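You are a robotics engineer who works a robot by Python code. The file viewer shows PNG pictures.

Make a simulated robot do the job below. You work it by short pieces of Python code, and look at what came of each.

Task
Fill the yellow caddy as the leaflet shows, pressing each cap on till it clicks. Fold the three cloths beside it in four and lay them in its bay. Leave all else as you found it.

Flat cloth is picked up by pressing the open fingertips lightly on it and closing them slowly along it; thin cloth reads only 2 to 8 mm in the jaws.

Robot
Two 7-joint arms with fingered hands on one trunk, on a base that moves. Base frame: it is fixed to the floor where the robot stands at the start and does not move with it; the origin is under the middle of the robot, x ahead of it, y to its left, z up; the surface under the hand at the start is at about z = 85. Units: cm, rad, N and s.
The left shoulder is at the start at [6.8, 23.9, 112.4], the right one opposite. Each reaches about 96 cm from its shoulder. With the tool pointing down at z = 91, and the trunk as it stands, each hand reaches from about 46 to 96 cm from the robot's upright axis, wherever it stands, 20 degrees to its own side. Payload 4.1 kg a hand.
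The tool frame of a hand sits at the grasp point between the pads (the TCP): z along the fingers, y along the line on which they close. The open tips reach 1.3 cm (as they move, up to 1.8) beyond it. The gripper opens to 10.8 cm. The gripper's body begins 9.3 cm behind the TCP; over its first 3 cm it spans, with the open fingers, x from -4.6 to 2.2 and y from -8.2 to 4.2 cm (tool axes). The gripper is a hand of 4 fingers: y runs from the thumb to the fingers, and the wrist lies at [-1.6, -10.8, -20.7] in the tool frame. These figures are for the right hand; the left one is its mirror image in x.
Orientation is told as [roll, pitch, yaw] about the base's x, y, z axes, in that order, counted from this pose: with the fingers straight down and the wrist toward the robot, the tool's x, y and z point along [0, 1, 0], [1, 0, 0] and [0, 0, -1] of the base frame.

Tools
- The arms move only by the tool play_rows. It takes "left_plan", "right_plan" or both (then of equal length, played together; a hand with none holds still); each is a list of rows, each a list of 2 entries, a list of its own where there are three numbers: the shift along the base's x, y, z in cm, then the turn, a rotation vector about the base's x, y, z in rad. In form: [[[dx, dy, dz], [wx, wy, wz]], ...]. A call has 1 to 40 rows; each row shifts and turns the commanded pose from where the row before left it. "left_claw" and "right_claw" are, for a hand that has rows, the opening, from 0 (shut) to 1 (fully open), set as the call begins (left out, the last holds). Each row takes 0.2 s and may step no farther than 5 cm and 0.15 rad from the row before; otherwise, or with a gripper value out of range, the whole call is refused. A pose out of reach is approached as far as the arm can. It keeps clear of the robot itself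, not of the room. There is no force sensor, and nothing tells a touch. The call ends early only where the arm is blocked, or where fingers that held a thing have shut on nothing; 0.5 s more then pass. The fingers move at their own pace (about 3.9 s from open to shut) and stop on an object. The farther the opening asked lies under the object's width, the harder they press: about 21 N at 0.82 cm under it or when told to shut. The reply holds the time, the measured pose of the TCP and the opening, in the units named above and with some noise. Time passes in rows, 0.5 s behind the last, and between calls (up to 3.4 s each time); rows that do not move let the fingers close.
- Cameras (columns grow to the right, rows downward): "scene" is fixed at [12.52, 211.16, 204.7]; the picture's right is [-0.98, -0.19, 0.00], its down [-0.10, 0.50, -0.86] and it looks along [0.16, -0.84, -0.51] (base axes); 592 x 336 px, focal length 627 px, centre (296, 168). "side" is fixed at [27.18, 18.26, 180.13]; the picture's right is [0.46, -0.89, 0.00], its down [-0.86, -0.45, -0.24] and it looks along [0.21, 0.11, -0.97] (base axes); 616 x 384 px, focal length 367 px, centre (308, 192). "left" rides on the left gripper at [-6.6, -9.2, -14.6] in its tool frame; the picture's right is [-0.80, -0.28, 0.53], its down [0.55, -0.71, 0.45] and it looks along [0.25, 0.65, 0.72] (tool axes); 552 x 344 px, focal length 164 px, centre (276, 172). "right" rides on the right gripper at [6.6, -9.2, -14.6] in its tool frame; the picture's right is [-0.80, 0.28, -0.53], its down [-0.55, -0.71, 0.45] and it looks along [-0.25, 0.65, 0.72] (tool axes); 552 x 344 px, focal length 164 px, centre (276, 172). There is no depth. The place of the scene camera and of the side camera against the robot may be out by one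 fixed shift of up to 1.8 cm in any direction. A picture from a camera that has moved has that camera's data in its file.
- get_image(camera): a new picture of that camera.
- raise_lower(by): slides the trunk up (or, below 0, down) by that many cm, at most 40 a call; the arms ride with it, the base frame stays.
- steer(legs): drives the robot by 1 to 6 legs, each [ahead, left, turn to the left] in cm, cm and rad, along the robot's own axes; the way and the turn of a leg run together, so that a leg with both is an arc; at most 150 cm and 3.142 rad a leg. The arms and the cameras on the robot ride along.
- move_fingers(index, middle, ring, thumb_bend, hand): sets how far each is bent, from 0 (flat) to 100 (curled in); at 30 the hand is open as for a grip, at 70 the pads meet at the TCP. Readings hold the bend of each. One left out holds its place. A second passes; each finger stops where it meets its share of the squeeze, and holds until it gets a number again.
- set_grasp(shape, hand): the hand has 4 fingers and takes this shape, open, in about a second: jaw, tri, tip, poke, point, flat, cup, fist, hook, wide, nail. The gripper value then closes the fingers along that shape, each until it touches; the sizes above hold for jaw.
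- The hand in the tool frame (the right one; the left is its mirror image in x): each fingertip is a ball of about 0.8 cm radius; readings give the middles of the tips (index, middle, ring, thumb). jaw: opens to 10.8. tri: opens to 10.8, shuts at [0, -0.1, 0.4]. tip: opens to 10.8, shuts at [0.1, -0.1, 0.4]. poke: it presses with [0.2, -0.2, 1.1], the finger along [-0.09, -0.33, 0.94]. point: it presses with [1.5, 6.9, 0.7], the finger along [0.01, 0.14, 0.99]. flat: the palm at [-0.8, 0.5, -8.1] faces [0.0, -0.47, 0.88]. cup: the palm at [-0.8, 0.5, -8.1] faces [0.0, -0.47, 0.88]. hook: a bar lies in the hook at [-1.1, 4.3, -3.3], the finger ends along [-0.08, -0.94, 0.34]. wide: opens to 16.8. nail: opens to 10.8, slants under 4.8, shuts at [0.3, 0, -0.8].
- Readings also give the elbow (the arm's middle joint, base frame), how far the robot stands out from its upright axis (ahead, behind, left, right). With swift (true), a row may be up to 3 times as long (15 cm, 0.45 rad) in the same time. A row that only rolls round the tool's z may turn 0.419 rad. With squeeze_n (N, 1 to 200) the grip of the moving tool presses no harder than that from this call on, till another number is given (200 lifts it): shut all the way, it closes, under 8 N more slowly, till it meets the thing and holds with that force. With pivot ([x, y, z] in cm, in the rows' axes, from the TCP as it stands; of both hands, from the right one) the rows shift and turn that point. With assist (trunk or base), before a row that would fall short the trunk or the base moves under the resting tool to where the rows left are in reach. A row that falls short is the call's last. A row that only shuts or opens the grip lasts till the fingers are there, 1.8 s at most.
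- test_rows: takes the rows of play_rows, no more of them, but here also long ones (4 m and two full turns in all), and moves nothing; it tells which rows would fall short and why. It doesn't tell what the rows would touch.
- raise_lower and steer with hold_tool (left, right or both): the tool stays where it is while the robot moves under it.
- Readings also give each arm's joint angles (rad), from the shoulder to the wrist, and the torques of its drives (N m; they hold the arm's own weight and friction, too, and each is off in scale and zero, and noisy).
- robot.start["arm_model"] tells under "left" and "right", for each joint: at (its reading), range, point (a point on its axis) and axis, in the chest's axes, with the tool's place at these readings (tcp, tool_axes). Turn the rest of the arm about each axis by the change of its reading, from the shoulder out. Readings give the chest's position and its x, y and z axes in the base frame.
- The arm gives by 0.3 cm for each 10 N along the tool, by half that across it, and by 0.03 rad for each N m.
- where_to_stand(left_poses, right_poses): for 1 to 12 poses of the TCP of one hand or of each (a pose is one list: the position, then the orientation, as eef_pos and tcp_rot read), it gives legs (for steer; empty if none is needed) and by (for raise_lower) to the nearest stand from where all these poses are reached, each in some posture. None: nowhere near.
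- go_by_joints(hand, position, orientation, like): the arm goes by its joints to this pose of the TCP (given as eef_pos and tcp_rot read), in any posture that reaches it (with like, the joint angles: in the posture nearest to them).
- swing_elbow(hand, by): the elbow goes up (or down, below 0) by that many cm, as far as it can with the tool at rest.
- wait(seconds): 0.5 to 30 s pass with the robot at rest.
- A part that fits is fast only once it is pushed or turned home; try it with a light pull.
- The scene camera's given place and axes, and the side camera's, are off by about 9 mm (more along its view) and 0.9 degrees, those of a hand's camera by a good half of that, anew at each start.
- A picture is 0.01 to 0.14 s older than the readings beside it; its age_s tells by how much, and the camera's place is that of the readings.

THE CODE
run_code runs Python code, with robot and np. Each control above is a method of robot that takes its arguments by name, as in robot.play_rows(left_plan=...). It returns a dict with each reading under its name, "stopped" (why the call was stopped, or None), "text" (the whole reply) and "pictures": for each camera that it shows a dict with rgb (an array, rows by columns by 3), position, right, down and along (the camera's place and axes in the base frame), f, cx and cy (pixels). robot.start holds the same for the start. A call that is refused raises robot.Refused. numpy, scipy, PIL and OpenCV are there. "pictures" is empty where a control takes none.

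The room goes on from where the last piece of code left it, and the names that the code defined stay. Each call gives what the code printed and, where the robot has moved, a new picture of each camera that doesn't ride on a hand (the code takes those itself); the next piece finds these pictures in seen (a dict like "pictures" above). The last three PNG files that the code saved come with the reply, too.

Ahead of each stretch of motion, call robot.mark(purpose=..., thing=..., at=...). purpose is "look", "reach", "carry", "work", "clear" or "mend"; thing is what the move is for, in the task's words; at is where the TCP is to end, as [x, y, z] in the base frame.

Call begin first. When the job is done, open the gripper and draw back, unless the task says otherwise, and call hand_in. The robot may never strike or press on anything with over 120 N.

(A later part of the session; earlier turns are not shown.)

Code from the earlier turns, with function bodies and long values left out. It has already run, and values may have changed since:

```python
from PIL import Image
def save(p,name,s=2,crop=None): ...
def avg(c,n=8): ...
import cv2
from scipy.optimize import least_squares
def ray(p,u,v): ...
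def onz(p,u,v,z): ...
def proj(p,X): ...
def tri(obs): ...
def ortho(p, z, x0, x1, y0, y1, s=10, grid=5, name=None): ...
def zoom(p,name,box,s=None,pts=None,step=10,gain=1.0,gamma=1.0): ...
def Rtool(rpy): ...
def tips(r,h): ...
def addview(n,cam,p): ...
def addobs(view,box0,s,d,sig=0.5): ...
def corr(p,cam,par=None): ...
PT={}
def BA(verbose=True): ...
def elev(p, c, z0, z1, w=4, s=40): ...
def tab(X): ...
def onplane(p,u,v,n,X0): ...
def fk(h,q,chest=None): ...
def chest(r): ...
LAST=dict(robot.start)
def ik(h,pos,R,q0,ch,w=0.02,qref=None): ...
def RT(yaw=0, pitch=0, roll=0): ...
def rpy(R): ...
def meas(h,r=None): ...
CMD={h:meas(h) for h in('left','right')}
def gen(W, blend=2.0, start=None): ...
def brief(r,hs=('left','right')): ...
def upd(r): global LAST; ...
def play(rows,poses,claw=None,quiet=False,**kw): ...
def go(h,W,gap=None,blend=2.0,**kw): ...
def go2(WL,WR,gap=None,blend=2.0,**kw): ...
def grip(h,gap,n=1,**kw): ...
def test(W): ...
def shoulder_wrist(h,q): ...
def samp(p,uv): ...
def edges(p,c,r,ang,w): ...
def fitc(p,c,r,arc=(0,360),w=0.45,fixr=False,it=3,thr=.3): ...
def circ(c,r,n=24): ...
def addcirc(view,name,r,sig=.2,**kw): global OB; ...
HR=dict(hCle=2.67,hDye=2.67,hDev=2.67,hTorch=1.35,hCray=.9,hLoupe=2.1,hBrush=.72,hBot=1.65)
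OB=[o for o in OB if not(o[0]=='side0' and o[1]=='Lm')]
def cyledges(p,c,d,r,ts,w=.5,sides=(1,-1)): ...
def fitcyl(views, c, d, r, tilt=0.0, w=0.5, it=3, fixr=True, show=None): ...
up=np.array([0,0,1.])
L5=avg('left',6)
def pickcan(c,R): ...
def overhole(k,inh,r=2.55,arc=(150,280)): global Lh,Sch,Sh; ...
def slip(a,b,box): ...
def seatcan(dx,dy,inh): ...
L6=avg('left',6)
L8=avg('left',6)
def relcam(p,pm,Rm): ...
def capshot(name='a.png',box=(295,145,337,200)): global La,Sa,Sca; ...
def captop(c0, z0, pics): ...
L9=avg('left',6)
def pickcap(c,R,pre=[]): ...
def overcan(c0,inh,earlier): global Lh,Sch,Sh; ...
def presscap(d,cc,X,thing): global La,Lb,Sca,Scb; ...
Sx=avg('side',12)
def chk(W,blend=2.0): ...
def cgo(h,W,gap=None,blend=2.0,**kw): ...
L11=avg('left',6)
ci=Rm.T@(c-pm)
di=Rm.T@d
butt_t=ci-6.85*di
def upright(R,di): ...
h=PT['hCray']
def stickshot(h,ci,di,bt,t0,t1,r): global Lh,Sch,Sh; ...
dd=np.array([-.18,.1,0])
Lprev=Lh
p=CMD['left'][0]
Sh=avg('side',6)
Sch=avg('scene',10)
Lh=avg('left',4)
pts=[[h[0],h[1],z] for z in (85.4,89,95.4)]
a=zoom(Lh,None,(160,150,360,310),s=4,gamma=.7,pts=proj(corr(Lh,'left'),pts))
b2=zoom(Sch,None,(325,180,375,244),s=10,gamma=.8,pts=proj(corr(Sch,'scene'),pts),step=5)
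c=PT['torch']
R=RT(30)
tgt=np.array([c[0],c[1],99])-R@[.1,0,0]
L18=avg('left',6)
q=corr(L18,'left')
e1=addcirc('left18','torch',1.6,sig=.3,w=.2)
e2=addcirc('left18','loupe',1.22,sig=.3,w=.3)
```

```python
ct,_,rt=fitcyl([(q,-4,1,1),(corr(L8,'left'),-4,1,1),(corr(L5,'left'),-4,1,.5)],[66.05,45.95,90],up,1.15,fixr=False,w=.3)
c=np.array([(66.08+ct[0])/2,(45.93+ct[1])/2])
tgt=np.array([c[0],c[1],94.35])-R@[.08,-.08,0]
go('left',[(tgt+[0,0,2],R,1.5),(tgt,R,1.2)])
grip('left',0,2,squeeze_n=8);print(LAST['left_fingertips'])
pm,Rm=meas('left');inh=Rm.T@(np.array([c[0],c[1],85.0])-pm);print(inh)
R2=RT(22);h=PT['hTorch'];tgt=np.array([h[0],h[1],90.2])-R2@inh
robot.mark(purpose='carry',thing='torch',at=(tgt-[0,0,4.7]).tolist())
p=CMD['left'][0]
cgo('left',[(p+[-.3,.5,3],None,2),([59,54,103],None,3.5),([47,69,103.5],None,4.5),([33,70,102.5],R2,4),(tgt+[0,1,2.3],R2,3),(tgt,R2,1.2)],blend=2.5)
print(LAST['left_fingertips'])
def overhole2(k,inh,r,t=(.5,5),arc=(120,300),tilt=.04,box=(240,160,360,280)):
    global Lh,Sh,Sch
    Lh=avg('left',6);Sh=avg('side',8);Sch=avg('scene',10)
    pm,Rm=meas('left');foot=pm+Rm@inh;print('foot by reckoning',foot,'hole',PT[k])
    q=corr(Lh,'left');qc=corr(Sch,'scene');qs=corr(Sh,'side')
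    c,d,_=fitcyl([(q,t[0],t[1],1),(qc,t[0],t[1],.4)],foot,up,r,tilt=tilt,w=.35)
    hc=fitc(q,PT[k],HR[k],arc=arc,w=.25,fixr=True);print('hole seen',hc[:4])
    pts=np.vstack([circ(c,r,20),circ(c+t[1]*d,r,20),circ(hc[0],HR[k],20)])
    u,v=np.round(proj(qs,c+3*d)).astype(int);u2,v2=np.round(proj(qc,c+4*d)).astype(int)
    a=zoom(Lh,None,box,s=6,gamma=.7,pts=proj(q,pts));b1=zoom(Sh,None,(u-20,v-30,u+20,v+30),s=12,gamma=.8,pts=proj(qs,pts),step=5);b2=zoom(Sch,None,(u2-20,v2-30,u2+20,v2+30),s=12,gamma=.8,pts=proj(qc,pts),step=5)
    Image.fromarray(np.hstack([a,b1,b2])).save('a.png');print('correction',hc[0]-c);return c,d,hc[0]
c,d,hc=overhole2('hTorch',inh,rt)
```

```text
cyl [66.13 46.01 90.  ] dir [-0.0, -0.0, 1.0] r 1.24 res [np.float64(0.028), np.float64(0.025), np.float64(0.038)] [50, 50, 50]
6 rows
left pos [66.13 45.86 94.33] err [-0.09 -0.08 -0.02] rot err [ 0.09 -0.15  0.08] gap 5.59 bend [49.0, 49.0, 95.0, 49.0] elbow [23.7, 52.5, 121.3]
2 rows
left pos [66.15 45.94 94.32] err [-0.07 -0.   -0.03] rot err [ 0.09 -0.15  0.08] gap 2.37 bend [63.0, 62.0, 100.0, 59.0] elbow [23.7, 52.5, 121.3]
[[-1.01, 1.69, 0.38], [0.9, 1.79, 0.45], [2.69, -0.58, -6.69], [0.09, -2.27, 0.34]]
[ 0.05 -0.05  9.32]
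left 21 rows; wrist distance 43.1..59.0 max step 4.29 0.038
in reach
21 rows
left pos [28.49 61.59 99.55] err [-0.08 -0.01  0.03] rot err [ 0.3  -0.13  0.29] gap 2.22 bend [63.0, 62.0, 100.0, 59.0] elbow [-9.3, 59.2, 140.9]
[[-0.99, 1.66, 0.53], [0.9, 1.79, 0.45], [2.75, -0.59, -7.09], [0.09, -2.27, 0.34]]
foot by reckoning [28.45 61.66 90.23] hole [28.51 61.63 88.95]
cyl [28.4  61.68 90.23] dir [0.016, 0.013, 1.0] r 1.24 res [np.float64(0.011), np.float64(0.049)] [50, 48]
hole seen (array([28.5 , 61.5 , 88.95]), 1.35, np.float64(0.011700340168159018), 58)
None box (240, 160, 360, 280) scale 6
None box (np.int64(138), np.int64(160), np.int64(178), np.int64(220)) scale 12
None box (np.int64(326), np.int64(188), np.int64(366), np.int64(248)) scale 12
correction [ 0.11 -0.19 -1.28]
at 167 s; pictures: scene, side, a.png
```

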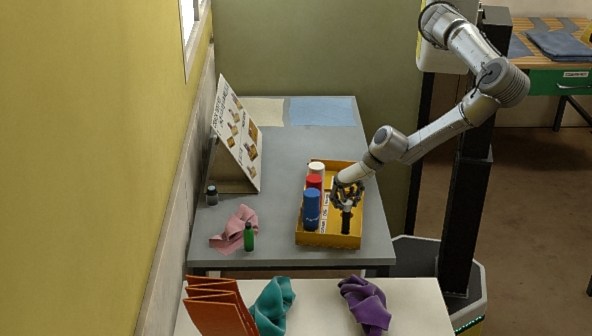

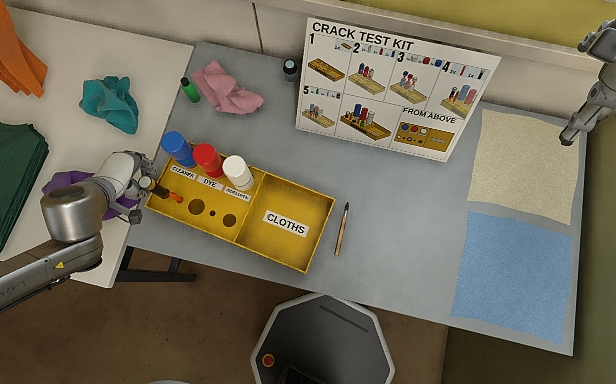

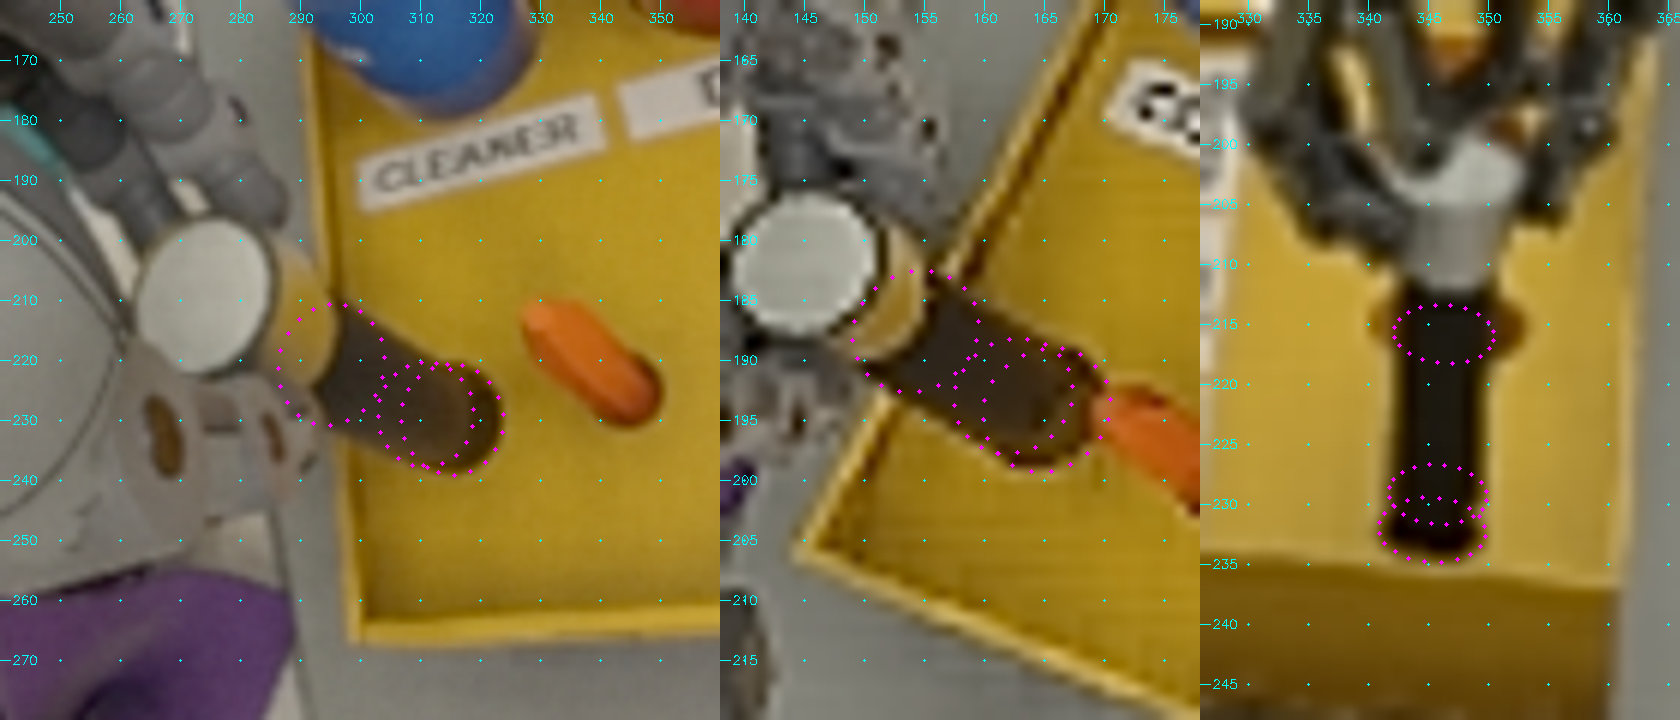

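```python
addview('left19','left',Lh)
for k in ['hLoupe','hBrush','hBot']: addcirc('left19',k,HR[k],sig=.25,w=.3)
def seat(dx,dy,inh,box,first=2.3,floor=85.35,lim=1.0):
    p=CMD['left'][0]
    go('left',[(p+[dx,dy,-.5],None,.6),(p+[dx,dy,-first],None,.6)])
    L=avg('left',2)
    if slip(Lh,L,box)>lim or meas('left')[0][2]-CMD['left'][0][2]>.3:
        zoom(L,'b.png',(240,160,360,280),s=6,gamma=.8);raise RuntimeError('slipped')
    pm,Rm=meas('left');dz=floor-(pm+Rm@inh)[2]
    go('left',[(CMD['left'][0]+[0,0,dz],None,.9)])
seat(.09,-.13,inh,(264,198,290,222))
print(LAST['left_fingertips'])
# the brush, for the next step
BA()
qs=corr(Sh,'side')
cbr,dbr,rbr=fitcyl([(corr(Sx,'side'),-7,1.5,1),(corr(L9,'left'),-1,1.5,1),(corr(L11,'left'),-7,1.5,.6),(corr(L6,'left'),1,1.6,.3)],[42.5,17.65,85.55],[.973,.23,0],.58,tilt=.02,w=.3,fixr=False)
a=ortho(corr(Sx,'side'),85.55,32,50,12,26,45,1);b=ortho(corr(Sx,'side'),89.9,32,50,12,26,45,1)
Image.fromarray(np.hstack([a,b])).save('a.png');print(PT['cFR'],PT['cNR'])
```

```text
left19 hLoupe [29.27 52.52 88.95] d [ 0.01 -0.16] r 2.094 res 0.010 n 60
left19 hBrush [29.63 48.   88.95] d [ 0.   -0.19] r 0.734 res 0.009 n 60
left19 hBot [30.01 43.29 88.94] d [-0.01 -0.21] r 1.702 res 0.008 n 60
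6 rows
left pos [28.57 61.43 97.21] err [-0.09 -0.04 -0.01] rot err [ 0.3  -0.13  0.29] gap 2.33 bend [63.0, 62.0, 100.0, 59.0] elbow [-9.3, 59.0, 138.4]
in-hand shift [-0.15 -0.13] match 0.98
5 rows
left pos [28.62 61.44 94.77] err [-0.04 -0.03  0.09] rot err [ 0.3  -0.13  0.29] gap 2.33 bend [63.0, 62.0, 100.0, 59.0] elbow [-9.4, 58.6, 135.9]
[[-0.99, 1.66, 0.53], [0.9, 1.79, 0.45], [2.75, -0.59, -7.09], [0.09, -2.27, 0.34]]
  resid left5 torch [ 0.56 -0.21]
  resid left19 hLoupe [-0.63  0.05]
  resid left19 hBrush [-1.11  0.07]
  resid left19 hBot [-1.76  0.06]
cost 74.41970140258317 416
scene [-0.82 -0.32 -0.78] [-1.34  0.9  -2.09]
side [0.19 0.2  0.64] [-1.61  1.33  0.13]
left [-0.63 -0.04 -0.32] [-0.26 -0.66  0.7 ]
right [-0.14  0.14  0.16] [0.24 0.29 0.39]
cyl [42.52 17.55 85.43] dir [0.977, 0.212, 0.005] r 0.55 res [np.float64(0.176), np.float64(0.016), np.float64(0.058), np.float64(0.076)] [50, 50, 50, 21]
[46.81 22.05 89.85] [27.03 20.49 89.86]
at 170 s; pictures: scene, side, a.png
```

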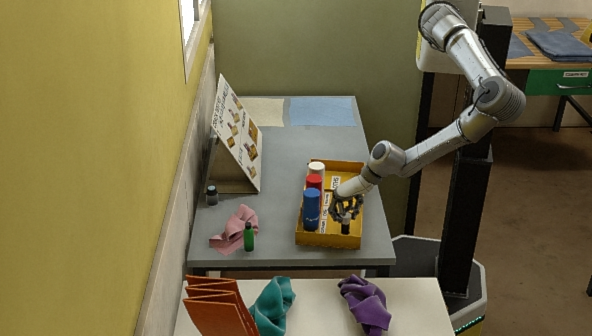

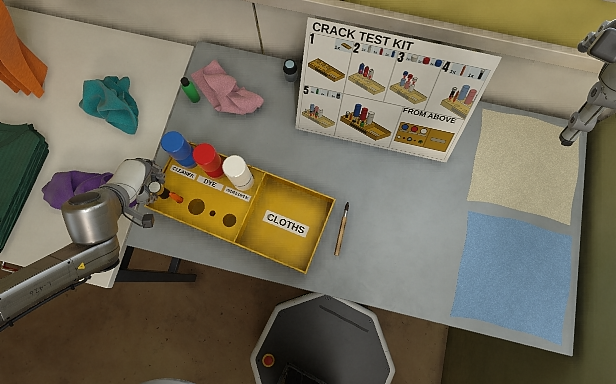

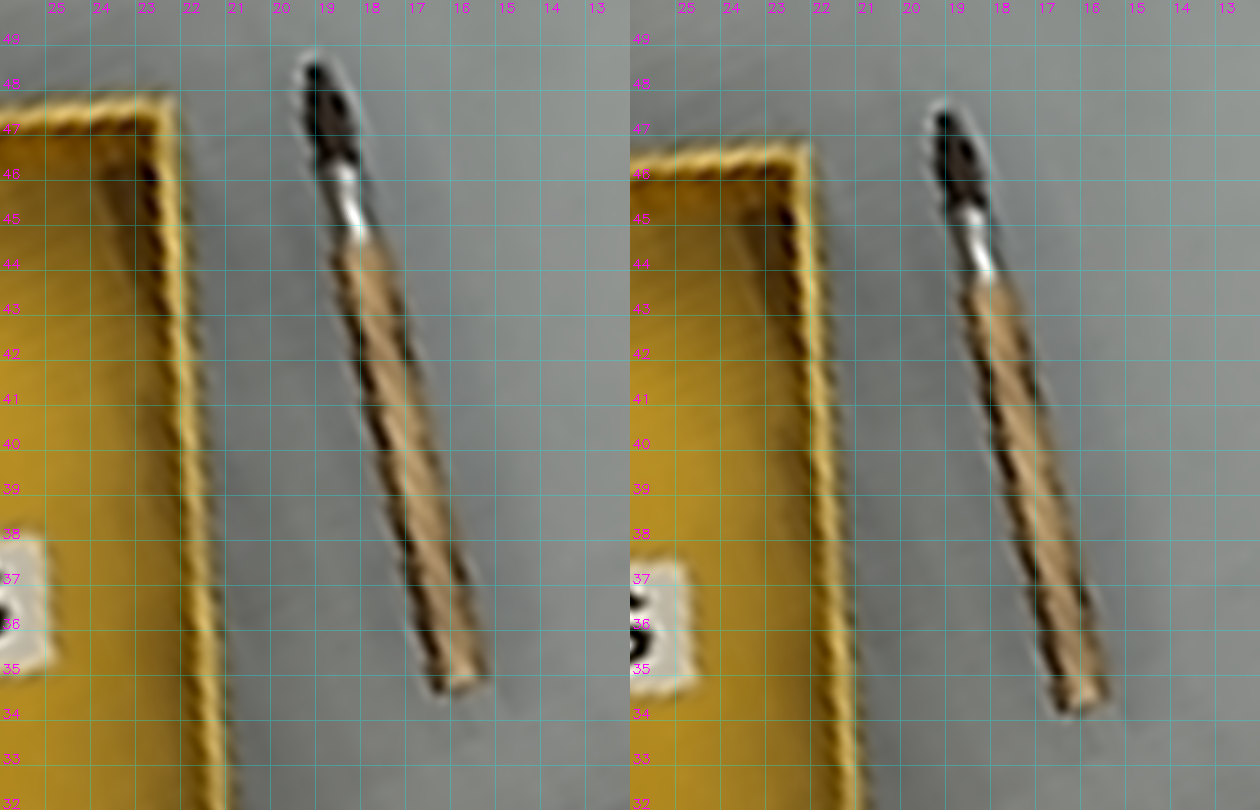

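```python
OB=[(o[0],o[1],o[2],o[3],1.0) if o[0]=='left19' else o for o in OB];BA(False)
p=CMD['left'][0];Rb=RT(-77.7)
bb=np.array([34.65,15.85,85.53]);db=np.array([.977,.213,0])
gpush=bb+6.8*db
robot.mark(purpose='reach',thing='brush',at=gpush.tolist())
hov=gpush+Rb@[0,1.5,0]+[0,0,7]
cgo('left',[(p,None,1,.1,3),(p+[0,0,4.8],None,2.5),([29.5,50,100],RT(-20),3.5,.14),([35,34,99],RT(-58),4.5,.14),(hov+[0,2,2],Rb,4,.14),(hov,Rb,2)],gap=5.6,blend=2.5)
r=upd(robot.set_grasp(shape='nail',hand='left'));print(r['left_fingertips'])
L20=avg('left',6);S20=avg('side',6);Sc20=avg('scene',6);q=corr(L20,'left')
zoom(L20,'a.png',(180,100,480,344),s=4,gamma=.7,step=20,pts=proj(q,[bb,bb+10*db,PT['cFR'],PT['cNR'],PT['cFR']*[1,1,0]+[0,0,85]]));
```

```text
left 24 rows; wrist distance 38.7..45.9 max step 3.87 0.136
in reach
24 rows
left pos [41.55 15.89 92.58] err [-0.06  0.06  0.05] rot err [0.11 0.02 0.41] gap 5.51 bend [49.0, 49.0, 95.0, 49.0] elbow [30.2, 53.7, 131.6]
[[-0.05, 6.04, 0.41], [0.99, -0.36, -4.78], [2.72, -0.71, -5.96], [0.69, -6.04, 0.18]]
a.png box (180, 100, 480, 344) scale 4
at 178 s; pictures: scene, side, a.png
```

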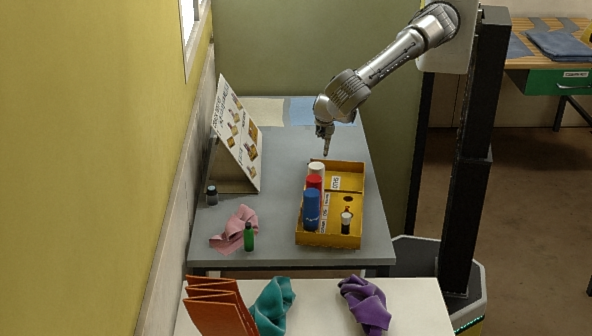

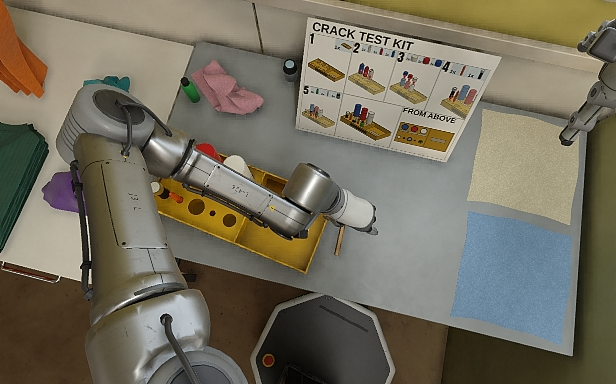

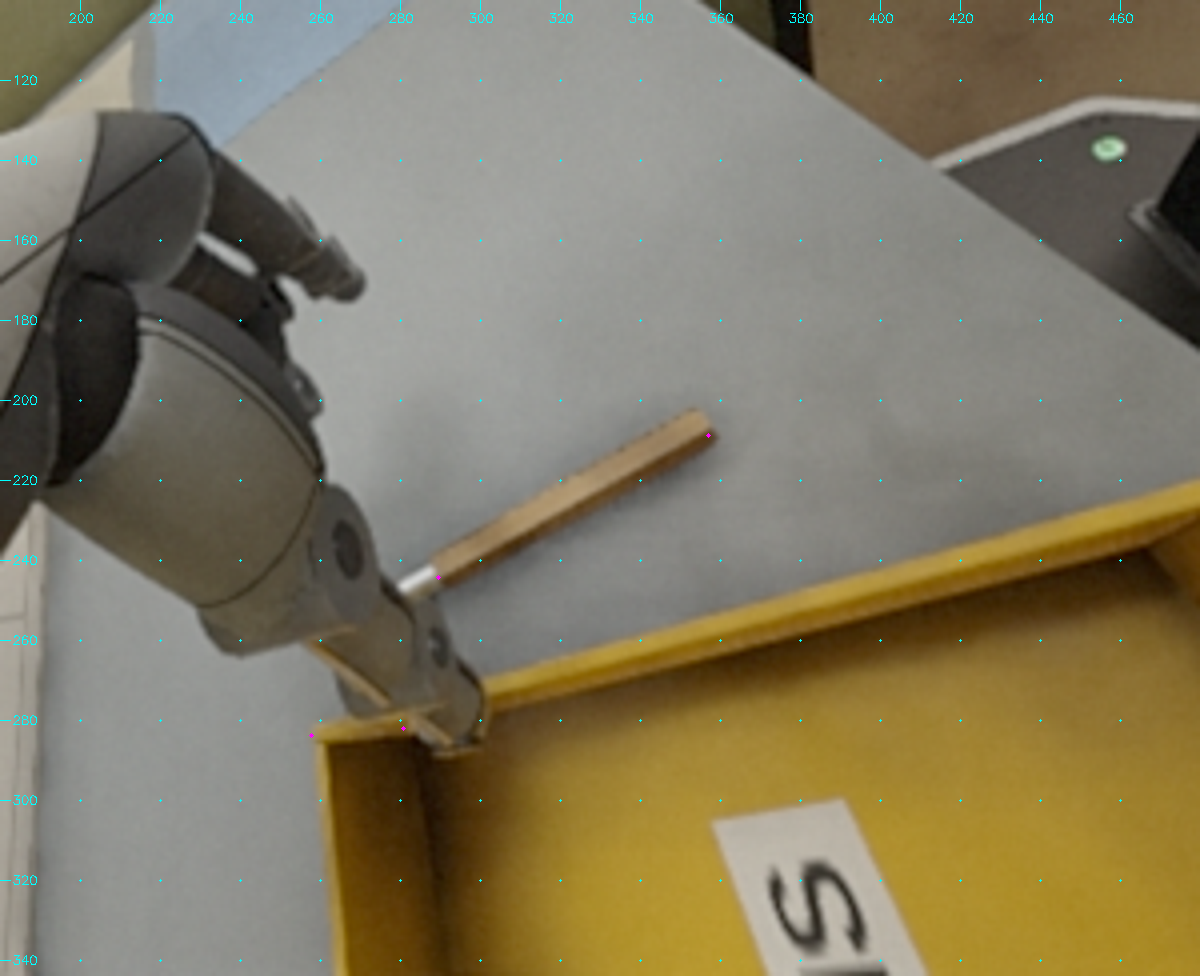

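```python
def lying(p,c,d,r,t0,t1,z):
    # axis of a stick lying on the table, from one picture
    c=np.array([c[0],c[1],z]);d=np.array([d[0],d[1],0.]);d/=np.linalg.norm(d)
    for _ in range(3):
        ts=np.linspace(t0,t1,30);M=[]
        for sg in (1,-1):
            E=cyledges(p,c,d,r,ts,.45,(sg,));o=np.array(p['position']);Ez=o+(E-o)*((z-o[2])/(E[:,2]-o[2]))[:,None]
            n=np.array([-d[1],d[0],0]);t=(Ez-c)@d;s=(Ez-c)@n
            M.append(least_squares(lambda x:(x[0]+x[1]*t-s)/.05,[np.median(s),0],loss='cauchy').x)
        m=(M[0]+M[1])/2;c=c+m[0]*n;d=d+m[1]*n;d/=np.linalg.norm(d)
    print('stick',c,np.degrees(np.arctan2(d[1],d[0])),'seen width %.2f'%abs(M[0][0]-M[1][0]));return c,d
cb2,db2=lying(q,bb+6.8*db-[0,.25,0],db,.57,-6,2.5,85.53)
print('butt',onz(q,180+706/4,100+423/4,85.53),'wall',onz(q,180+316/4,100+728/4,89.95),onz(q,180+800/4,100+592/4,89.95))
Rb=RT(np.degrees(np.arctan2(db2[1],db2[0]))-90)
p0=cb2+Rb@[-.25,1.55,0];p0[2]=86.33
go('left',[(p0+[0,0,6],Rb,1,.1,8)],gap=5.2)
print(LAST['left_fingertips'],tips(LAST,'left'))
```

```text
stick [41.32 16.92 85.53] 13.927394289361866 seen width 0.76
butt [34.58 15.48 85.53] wall [46.5  21.92 89.95] [33.94 20.84 89.95]
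10 rows
left pos [41.43 15.32 92.38] err [-0.02 -0.04  0.05] rot err [-0.13 -0.21 -0.13] gap 5.22 bend [55.0, 93.0, 95.0, 31.0] elbow [29.7, 53.7, 130.6]
[[-0.02, 3.37, -0.47], [1.0, -0.38, -5.06], [2.72, -0.71, -5.96], [0.23, -3.44, -0.68]] [[42.21 12.04 92.86]
 [42.29 15.94 97.44]
 [43.88 16.67 98.35]
 [40.83 18.72 93.05]]
at 181 s; pictures: scene, side
```

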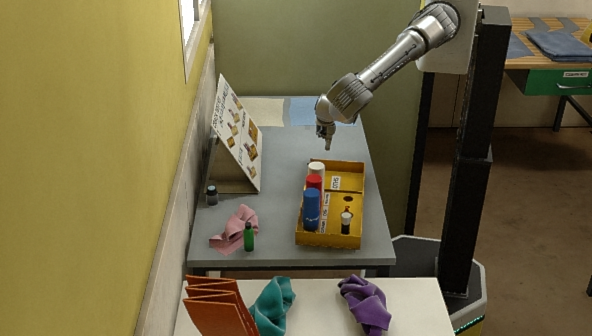

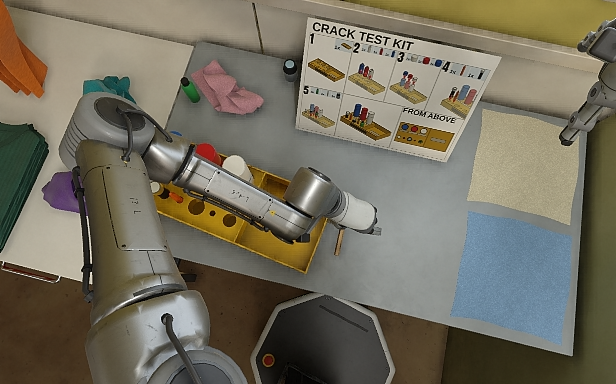

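```python
L21=avg('left',8);q=corr(L21,'left')
pm,Rm=meas('left');qt=relcam(q,pm,Rm)
# the thumb seen in the tool's y-z plane
ys=np.linspace(-8,2,500);zs=np.linspace(-7,2,450);Y,Z=np.meshgrid(ys,zs)
def toolview(p,x):
    pm_,Rm_=meas('left');uv=proj(p,np.stack([np.full_like(Y,x),Y,Z],-1)).astype(np.float32)
    im=cv2.remap(np.array(p['rgb'],np.float32),uv[...,0]-.5,uv[...,1]-.5,cv2.INTER_CUBIC);im=(255*np.clip(im/255,0,1)**.7).astype(np.uint8).copy()
    for y in range(-7,2):
        cv2.putText(im,str(y),(int((y+8)*50)-6,12),0,.4,(0,255,255),1)
        for z in range(-6,2): cv2.circle(im,(int((y+8)*50),int((z+7)*50)),1,(0,255,255),-1)
    for z in range(-6,2): cv2.putText(im,str(z),(2,int((z+7)*50)+4),0,.4,(0,255,255),1)
    return im
a=toolview(qt,-.7);b=ortho(q,85.53,33,48,12,24,30,1);c_=zoom(L21,None,(230,190,320,280),s=5,gamma=.7,pts=proj(q,tips(LAST,'left')))
Image.fromarray(np.hstack([a,b,c_])).save('a.png')
```

```text
None box (230, 190, 320, 280) scale 5
at 181 s; pictures: a.png
```

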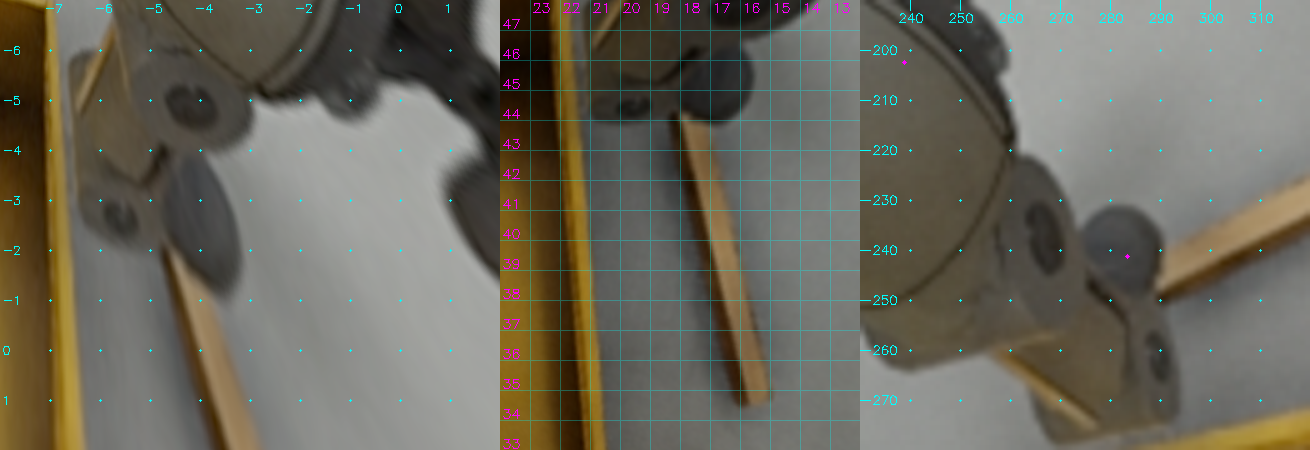

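```python
cb2=np.array([41.0,17.05,85.53]);db2=np.array([.976,.218,0]);Rb=RT(-77.4)
p0=cb2+Rb@[-.6,3.9,0];p0[2]=92
go('left',[(p0,Rb,1,.1,6)],gap=10.3)
ft=np.array(LAST['left_fingertips']);print(ft,tips(LAST,'left'))
p1=cb2+Rb@[-ft[3,0],-ft[3,1]-1.85,0];p1[2]=85.97+max(ft[0,2],ft[3,2])
print(p1)
robot.mark(purpose='work',thing='brush',at=(p1+Rb@[0,2.6,0]).tolist())
go('left',[(p1+[0,0,4.5],Rb,1.5),(p1,Rb,1.3),(p1,Rb,1,.1,1),(p1+Rb@[0,2.7,0],Rb,.6)])
print(tips(LAST,'left'))
L22=avg('left',6);q=corr(L22,'left');S22=avg('side',6)
a=ortho(q,85.53,31,50,9,24,35,1);b=ortho(corr(S22,'side'),85.53,31,50,9,24,35,1)
Image.fromarray(np.hstack([a,b])).save('a.png')
```

```text
8 rows
left pos [41.18 13.13 92.05] err [-0.09  0.02  0.05] rot err [-0.28 -0.06  0.22] gap 10.06 bend [32.0, 93.0, 95.0, 30.0] elbow [30.7, 52.4, 129.3]
[[ 0.    5.88  0.4 ]
 [ 1.   -0.38 -5.06]
 [ 2.72 -0.71 -5.96]
 [ 0.69 -5.96  0.28]] [[42.49  7.39 91.68]
 [42.07 13.75 97.11]
 [43.67 14.45 98.01]
 [40.53 19.09 91.74]]
[41.22 12.89 86.37]
12 rows
left pos [41.78 10.27 86.43] err [-0.03  0.02  0.06] rot err [-0.28 -0.06  0.22] gap 10.06 bend [32.0, 93.0, 95.0, 30.0] elbow [31.0, 49.2, 124.1]
[[43.09  4.53 86.06]
 [42.67 10.89 91.49]
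 [44.24 11.6  92.28]
 [41.13 16.23 86.12]]
at 186 s; pictures: scene, side, a.png
```

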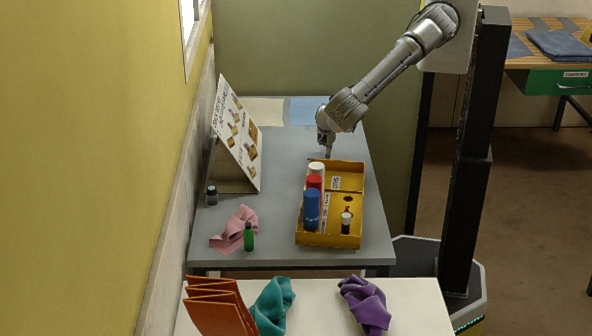

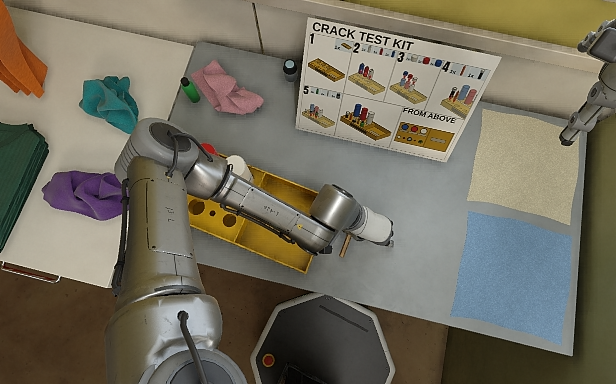

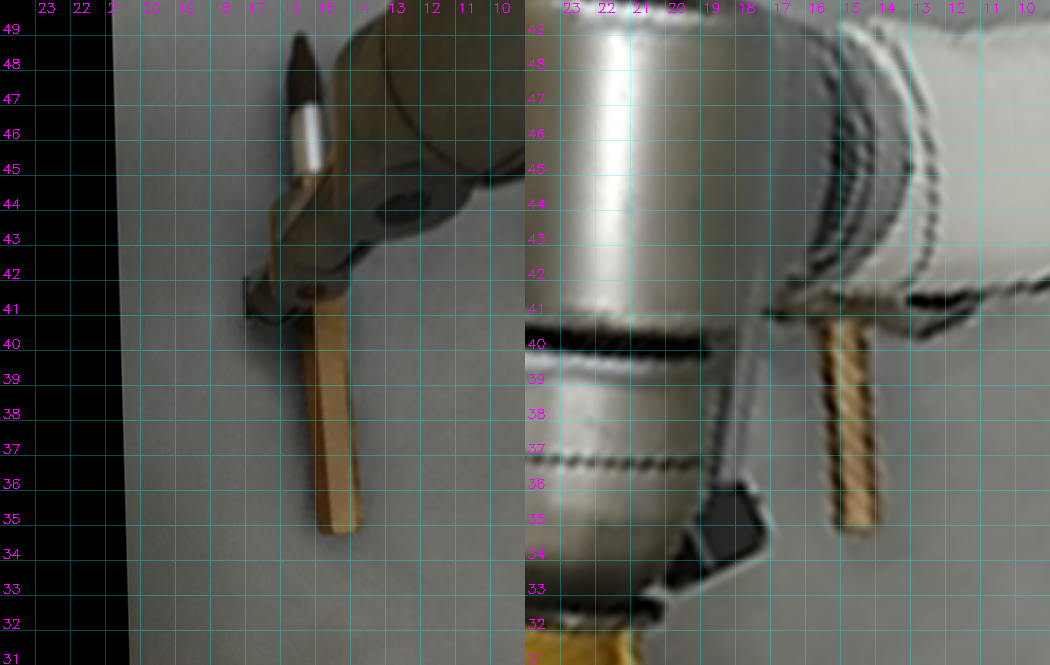

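```python
bb=np.array([34.8,14.35,85.53]);db=np.array([np.cos(.075),np.sin(.075),0]);gp=bb+8.2*db;Rb=RT(-85.7)
tgt=gp-Rb@[-.1,0,0];tgt[2]=87
robot.mark(purpose='reach',thing='brush',at=[tgt[0],tgt[1],85])
p=CMD['left'][0]
go('left',[(p+[0,.4,2],None,1),(tgt+[0,0,.8],Rb,1,.1,9),(tgt,Rb,.5)],gap=2.3)
print(LAST['left_fingertips'],tips(LAST,'left'))
L23=avg('left',6);q=corr(L23,'left')
ortho(q,85.53,33,48,10,20,50,1,'a.png');
```

```text
15 rows
left pos [43.05 15.03 86.98] err [-0.03  0.06 -0.02] rot err [-0.29 -0.02  0.33] gap 2.37 bend [70.0, 93.0, 95.0, 30.0] elbow [34.1, 49.9, 130.3]
[[-0.15, 1.9, -0.72], [1.0, -0.38, -5.06], [2.69, -0.79, -5.91], [0.0, -2.01, -0.87]] [[43.05 13.13 87.71]
 [44.01 15.51 92.04]
 [45.67 16.06 92.89]
 [42.89 17.04 87.84]]
at 190 s; pictures: scene, side, a.png
```

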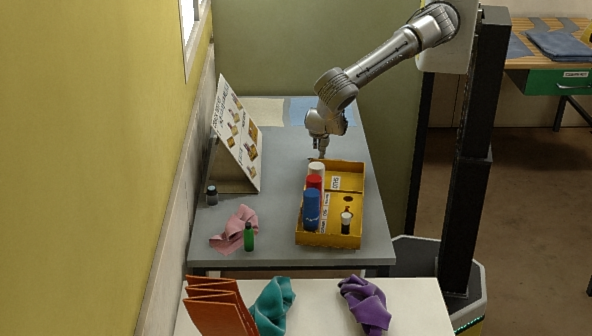

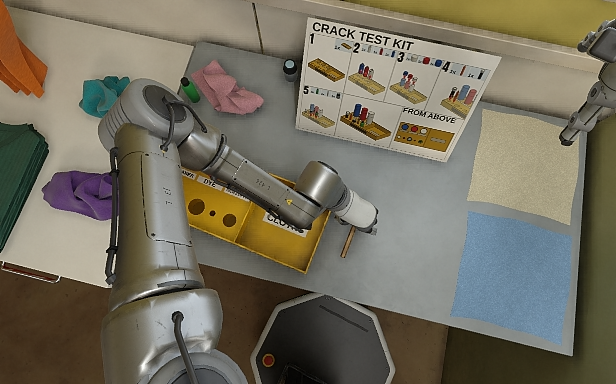

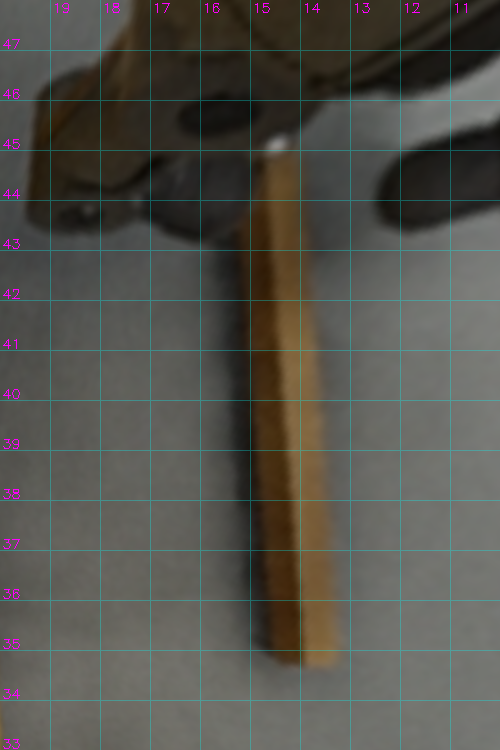

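```python
S23=avg('side',8)
for S in (S22,S23): lying(corr(S,'side'),[38,14.6],db,.6,-2.8,2.3,85.53)
def prof(p,x,y0,y1,z):
    ys=np.arange(y0,y1,.1);I=samp(p,proj(p,np.array([[xx,y+(xx-x)*.07,z] for xx in np.linspace(x-1,x+1,9) for y in ys])).reshape(9,-1,2)).mean(0)
    sat=(I[:,0]-I[:,2])/(I[:,0]+I[:,2]);k=np.where(sat>(sat.max()+sat.min())/2*.8)[0];return ys[k[0]],ys[k[-1]],(ys[k[0]]+ys[k[-1]])/2
for nm,p in [('L22',corr(L22,'left')),('L23',q),('S22',corr(S22,'side')),('S23',corr(S23,'side'))]:
    print(nm,np.round(prof(p,36.5,12.5,16.5,85.53),2),np.round(prof(p,39.5,12.5,16.5,85.53),2))
```

```text
stick [38.   14.56 85.53] 4.407238142282528 seen width 0.98
stick [38.01 14.38 85.53] 3.7932098609157654 seen width 0.71
L22 [13.8 15.  14.4] [14.1 15.3 14.7]
L23 [13.5 14.7 14.1] [13.7  15.   14.35]
S22 [14.1  15.2  14.65] [14.3  15.4  14.85]
S23 [13.8 14.8 14.3] [13.9 15.1 14.5]
at 190 s; pictures: none, as the robot has not moved
```

```python
p=CMD['left'][0]
tgt=np.array([p[0],p[1]-.4,84.8])
go('left',[(tgt+[0,0,1.2],None,.6),(tgt,None,.45)])
grip('left',0,1,squeeze_n=5)
print(LAST['left_fingertips'])
robot.mark(purpose='carry',thing='brush',at=[29.6,48.2,95])
go('left',[(tgt+[0,0,3.4],None,.8)],blend=1)
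print(LAST['left_fingertips'])
L24=avg('left',6);Sc24=avg('scene',10);S24=avg('side',8)
pm,Rm=meas('left')
c,d,r=fitcyl([(corr(L24,'left'),-7.5,-1.2,1),(corr(S24,'side'),-7.5,-2.5,.6)],pm+Rm@[0,.1,-.55],Rm[:,0],.58,tilt=.04,w=.35)
ci=Rm.T@(c-pm);di=Rm.T@d;print('in tool',ci,di)
pts=[c+d*t for t in np.arange(-8.3,6,1)]
a=zoom(L24,None,(240,140,380,260),s=6,gamma=.7,pts=proj(corr(L24,'left'),pts));b=zoom(S24,None,(320,200,380,272),s=10,gamma=.8,pts=proj(corr(S24,'side'),pts))
Image.fromarray(np.hstack([a,b])).save('a.png')
```

```text
7 rows
left pos [43.07 14.51 85.03] err [-0.01 -0.06  0.23] rot err [-0.4  -0.03  0.33] gap 2.44 bend [71.0, 93.0, 95.0, 30.0] elbow [34.0, 49.2, 128.6]
1 rows
left pos [43.06 14.49 85.01] err [-0.02 -0.08  0.21] rot err [-0.4  -0.03  0.21] gap 1.0 bend [73.0, 96.0, 97.0, 30.0] elbow [34.1, 49.1, 128.6]
[[-0.37, 1.18, -0.81], [0.97, -0.35, -5.58], [2.68, -0.68, -6.49], [-0.22, -1.18, -0.83]]
6 rows
left pos [43.03 14.67 88.16] err [-0.05  0.1  -0.04] rot err [-0.17 -0.01  0.27] gap 0.59 bend [73.0, 100.0, 100.0, 30.0] elbow [34.2, 50.1, 131.0]
[[-0.3, 1.02, -0.8], [0.88, -0.24, -6.16], [2.69, -0.59, -6.91], [-0.19, -1.0, -0.88]]
cyl [43.05 14.4  88.66] dir [0.995, -0.055, -0.089] r 0.58 res [np.float64(0.132), np.float64(0.074)] [50, 50]
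in tool [ 0.    0.27 -0.5 ] [0.99 0.13 0.09]
None box (240, 140, 380, 260) scale 6
None box (320, 200, 380, 272) scale 10
at 195 s; pictures: scene, side, a.png
```

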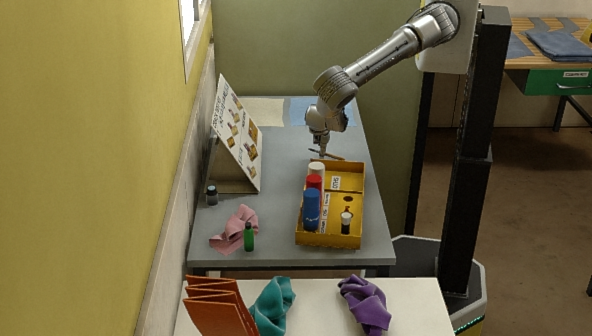

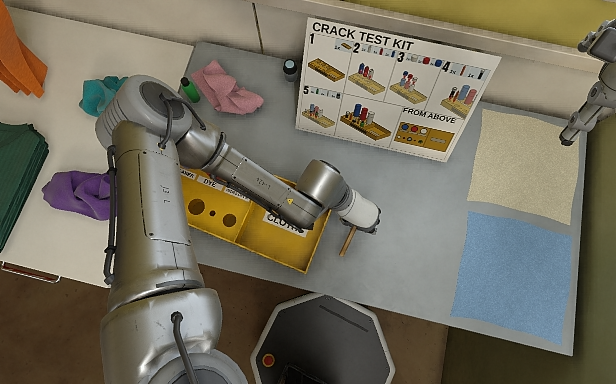

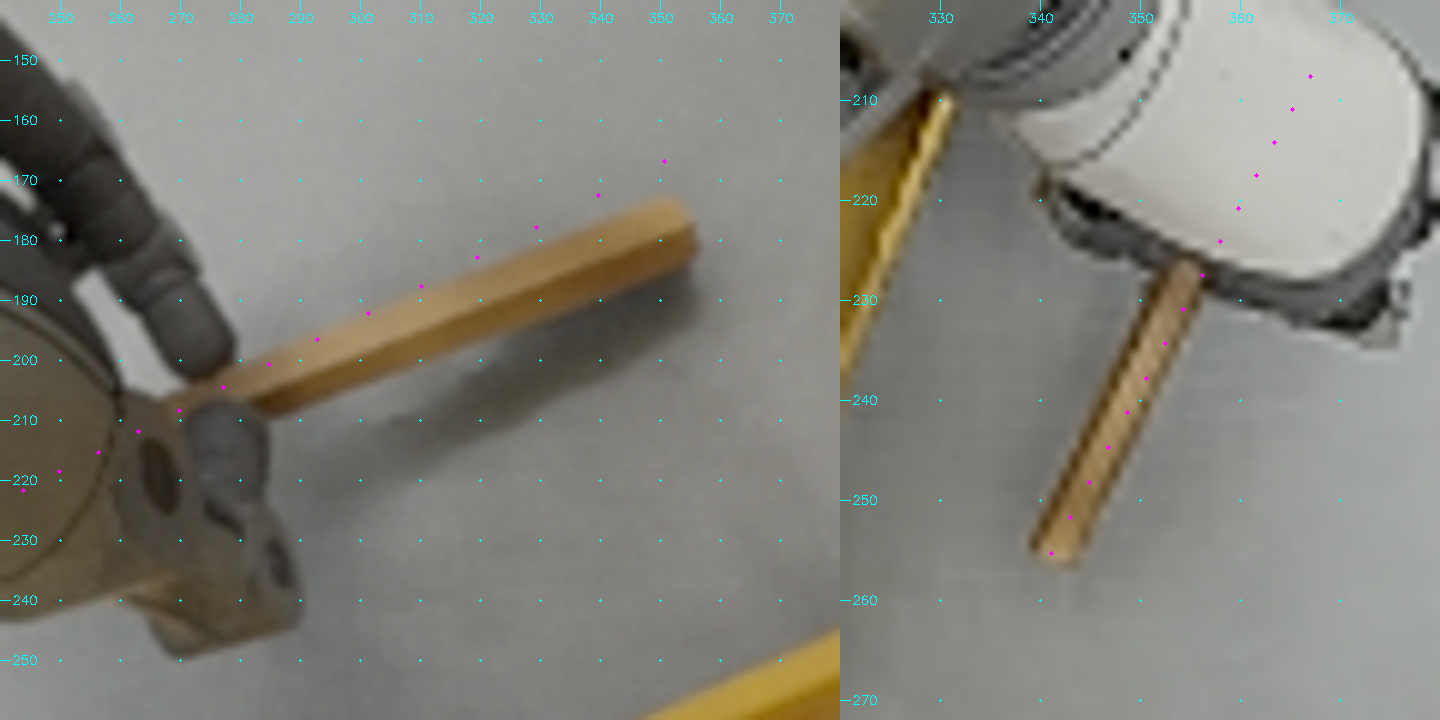

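```python
L25=avg('left',6);Sc25=avg('scene',12);S25=avg('side',8)
slip(L24,L25,(320,168,362,200))
a=zoom(L25,None,(320,160,370,210),s=12,gamma=.7,step=5);b=zoom(Sc25,None,(300,130,355,180),s=12,gamma=.8,step=5)
Image.fromarray(np.hstack([a,b])).save('a.png')
print(tri([(corr(L25,'left'),352.3,178),(corr(S25,'side'),341.5,255.3)]))
```

```text
in-hand shift [-0.02  0.  ] match 1.00
None box (320, 160, 370, 210) scale 12
None box (300, 130, 355, 180) scale 12
(array([35.06, 14.66, 87.06]), [array([-0.2,  0. ]), array([-0.1,  0.1])])
at 195 s; pictures: a.png
```

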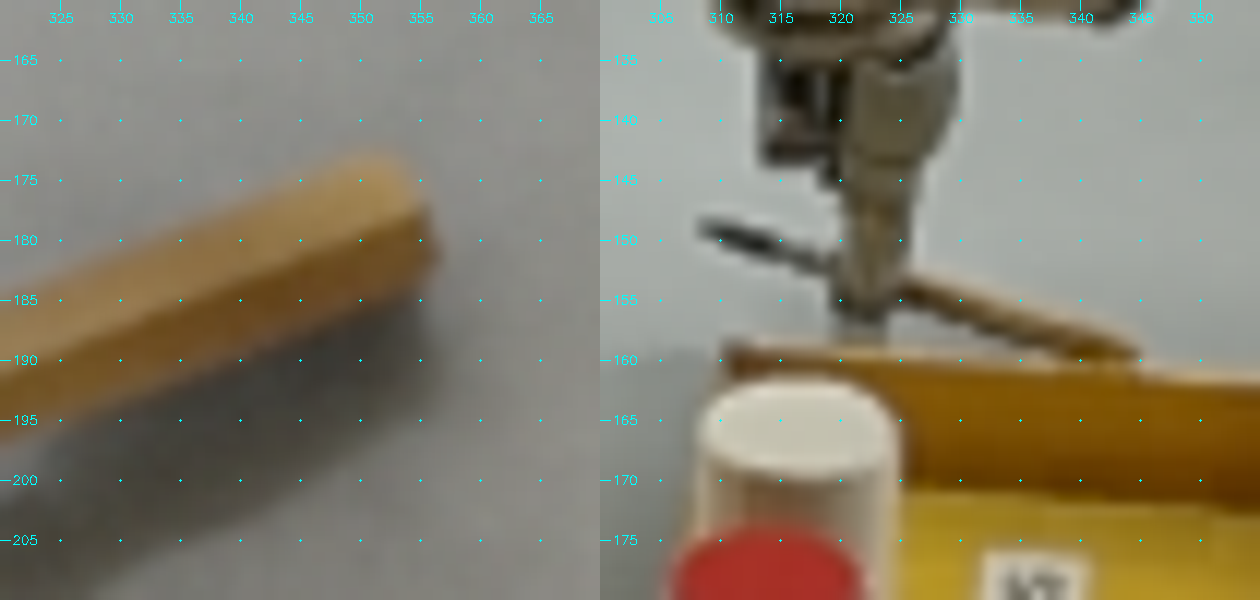

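```python
pm,Rm=meas('left');bt=np.array([35.06,14.66,87.06]);pin=pm+Rm@[-.25,0,-.8]
d0=(pin-bt)/np.linalg.norm(pin-bt)
c,d,r=fitcyl([(corr(L25,'left'),.5,6.5,1),(corr(S25,'side'),.5,5.5,.6),(corr(Sc25,'scene'),3,6,.4)],bt,d0,.58,tilt=.03,w=.3)
di=Rm.T@d;butt_t=Rm.T@(c-pm);ci=butt_t+8*di;print(di,butt_t,ci)
Rf=upright(RT(-85,0,78),di);print('tool z',Rf[:,2],'tool y',Rf[:,1])
h=PT['hBrush'];tgt=np.array([h[0],h[1],90.1])-Rf@butt_t;print(h,tgt,'camera',tgt+Rf@[-6.6,-9.2,-14.6])
W=[([42.5,15.5,93],RT(-85,0,5),2),([39,24,99],RT(-85,0,40),3.5,.11),([32,38,100.5],Rf,3.5,.11),(tgt+[0,-1,2.2],Rf,3),(tgt,Rf,1)]
cgo('left',W,blend=3)
print(LAST['left_fingertips'],LAST['left_joint angles'])
Lh=avg('left',6);Sh=avg('side',12);Sch=avg('scene',16)
pm,Rm=meas('left');b=pm+Rm@butt_t;d=Rm@di;print('butt by reckoning',b,d)
def stickview(b,d,h,r):
    pts=np.vstack([circ(h,r,16)]+[b+d*t for t in(0,2,4,6,8,10,12,14)])
    u,v=np.round(proj(corr(Sh,'side'),b+4*d)).astype(int);u2,v2=np.round(proj(corr(Sch,'scene'),b+6*d)).astype(int)
    a=zoom(Lh,None,(250,140,400,260),s=6,gamma=.7,pts=proj(corr(Lh,'left'),pts));b1=zoom(Sh,None,(u-25,v-30,u+25,v+30),s=12,gamma=.8,pts=proj(corr(Sh,'side'),pts),step=5);b2=zoom(Sch,None,(u2-15,v2-30,u2+15,v2+30),s=12,gamma=.8,pts=proj(corr(Sch,'scene'),pts),step=5)
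    Image.fromarray(np.hstack([a,b1,b2])).save('a.png')
stickview(b,d,h,.73)
```

```text
cyl [35.1  14.65 86.9 ] dir [0.994, -0.063, 0.087] r 0.58 res [np.float64(0.017), np.float64(0.127), np.float64(0.06)] [50, 50, 50]
[ 0.99  0.14 -0.09] [-7.91 -0.62  1.26] [-0.02  0.52  0.56]
tool z [ 0.99  0.07 -0.09] tool y [ 0.08 -0.99  0.14]
[29.66 48.18 88.95] [29.06 48.66 98.09] camera [13.33 55.8  91.54]
left 25 rows; wrist distance 34.5..54.9 max step 2.73 0.105
in reach
25 rows
left pos [29.07 48.64 98.13] err [ 0.01 -0.02  0.04] rot err [-0.03  0.17  0.1 ] gap 0.48 bend [73.0, 100.0, 100.0, 28.0] elbow [-16.5, 40.1, 115.0]
[[-0.28, 1.01, -0.78], [0.88, -0.24, -6.16], [2.69, -0.59, -6.91], [-0.19, -1.0, -0.88]] [-0.707, 0.483, 0.223, 1.517, -0.557, 1.173, -0.476]
butt by reckoning [29.64 48.16 90.13] [0. 0. 1.]
None box (250, 140, 400, 260) scale 6
None box (np.int64(182), np.int64(179), np.int64(232), np.int64(239)) scale 12
None box (np.int64(334), np.int64(158), np.int64(364), np.int64(218)) scale 12
at 201 s; pictures: scene, side, a.png
```

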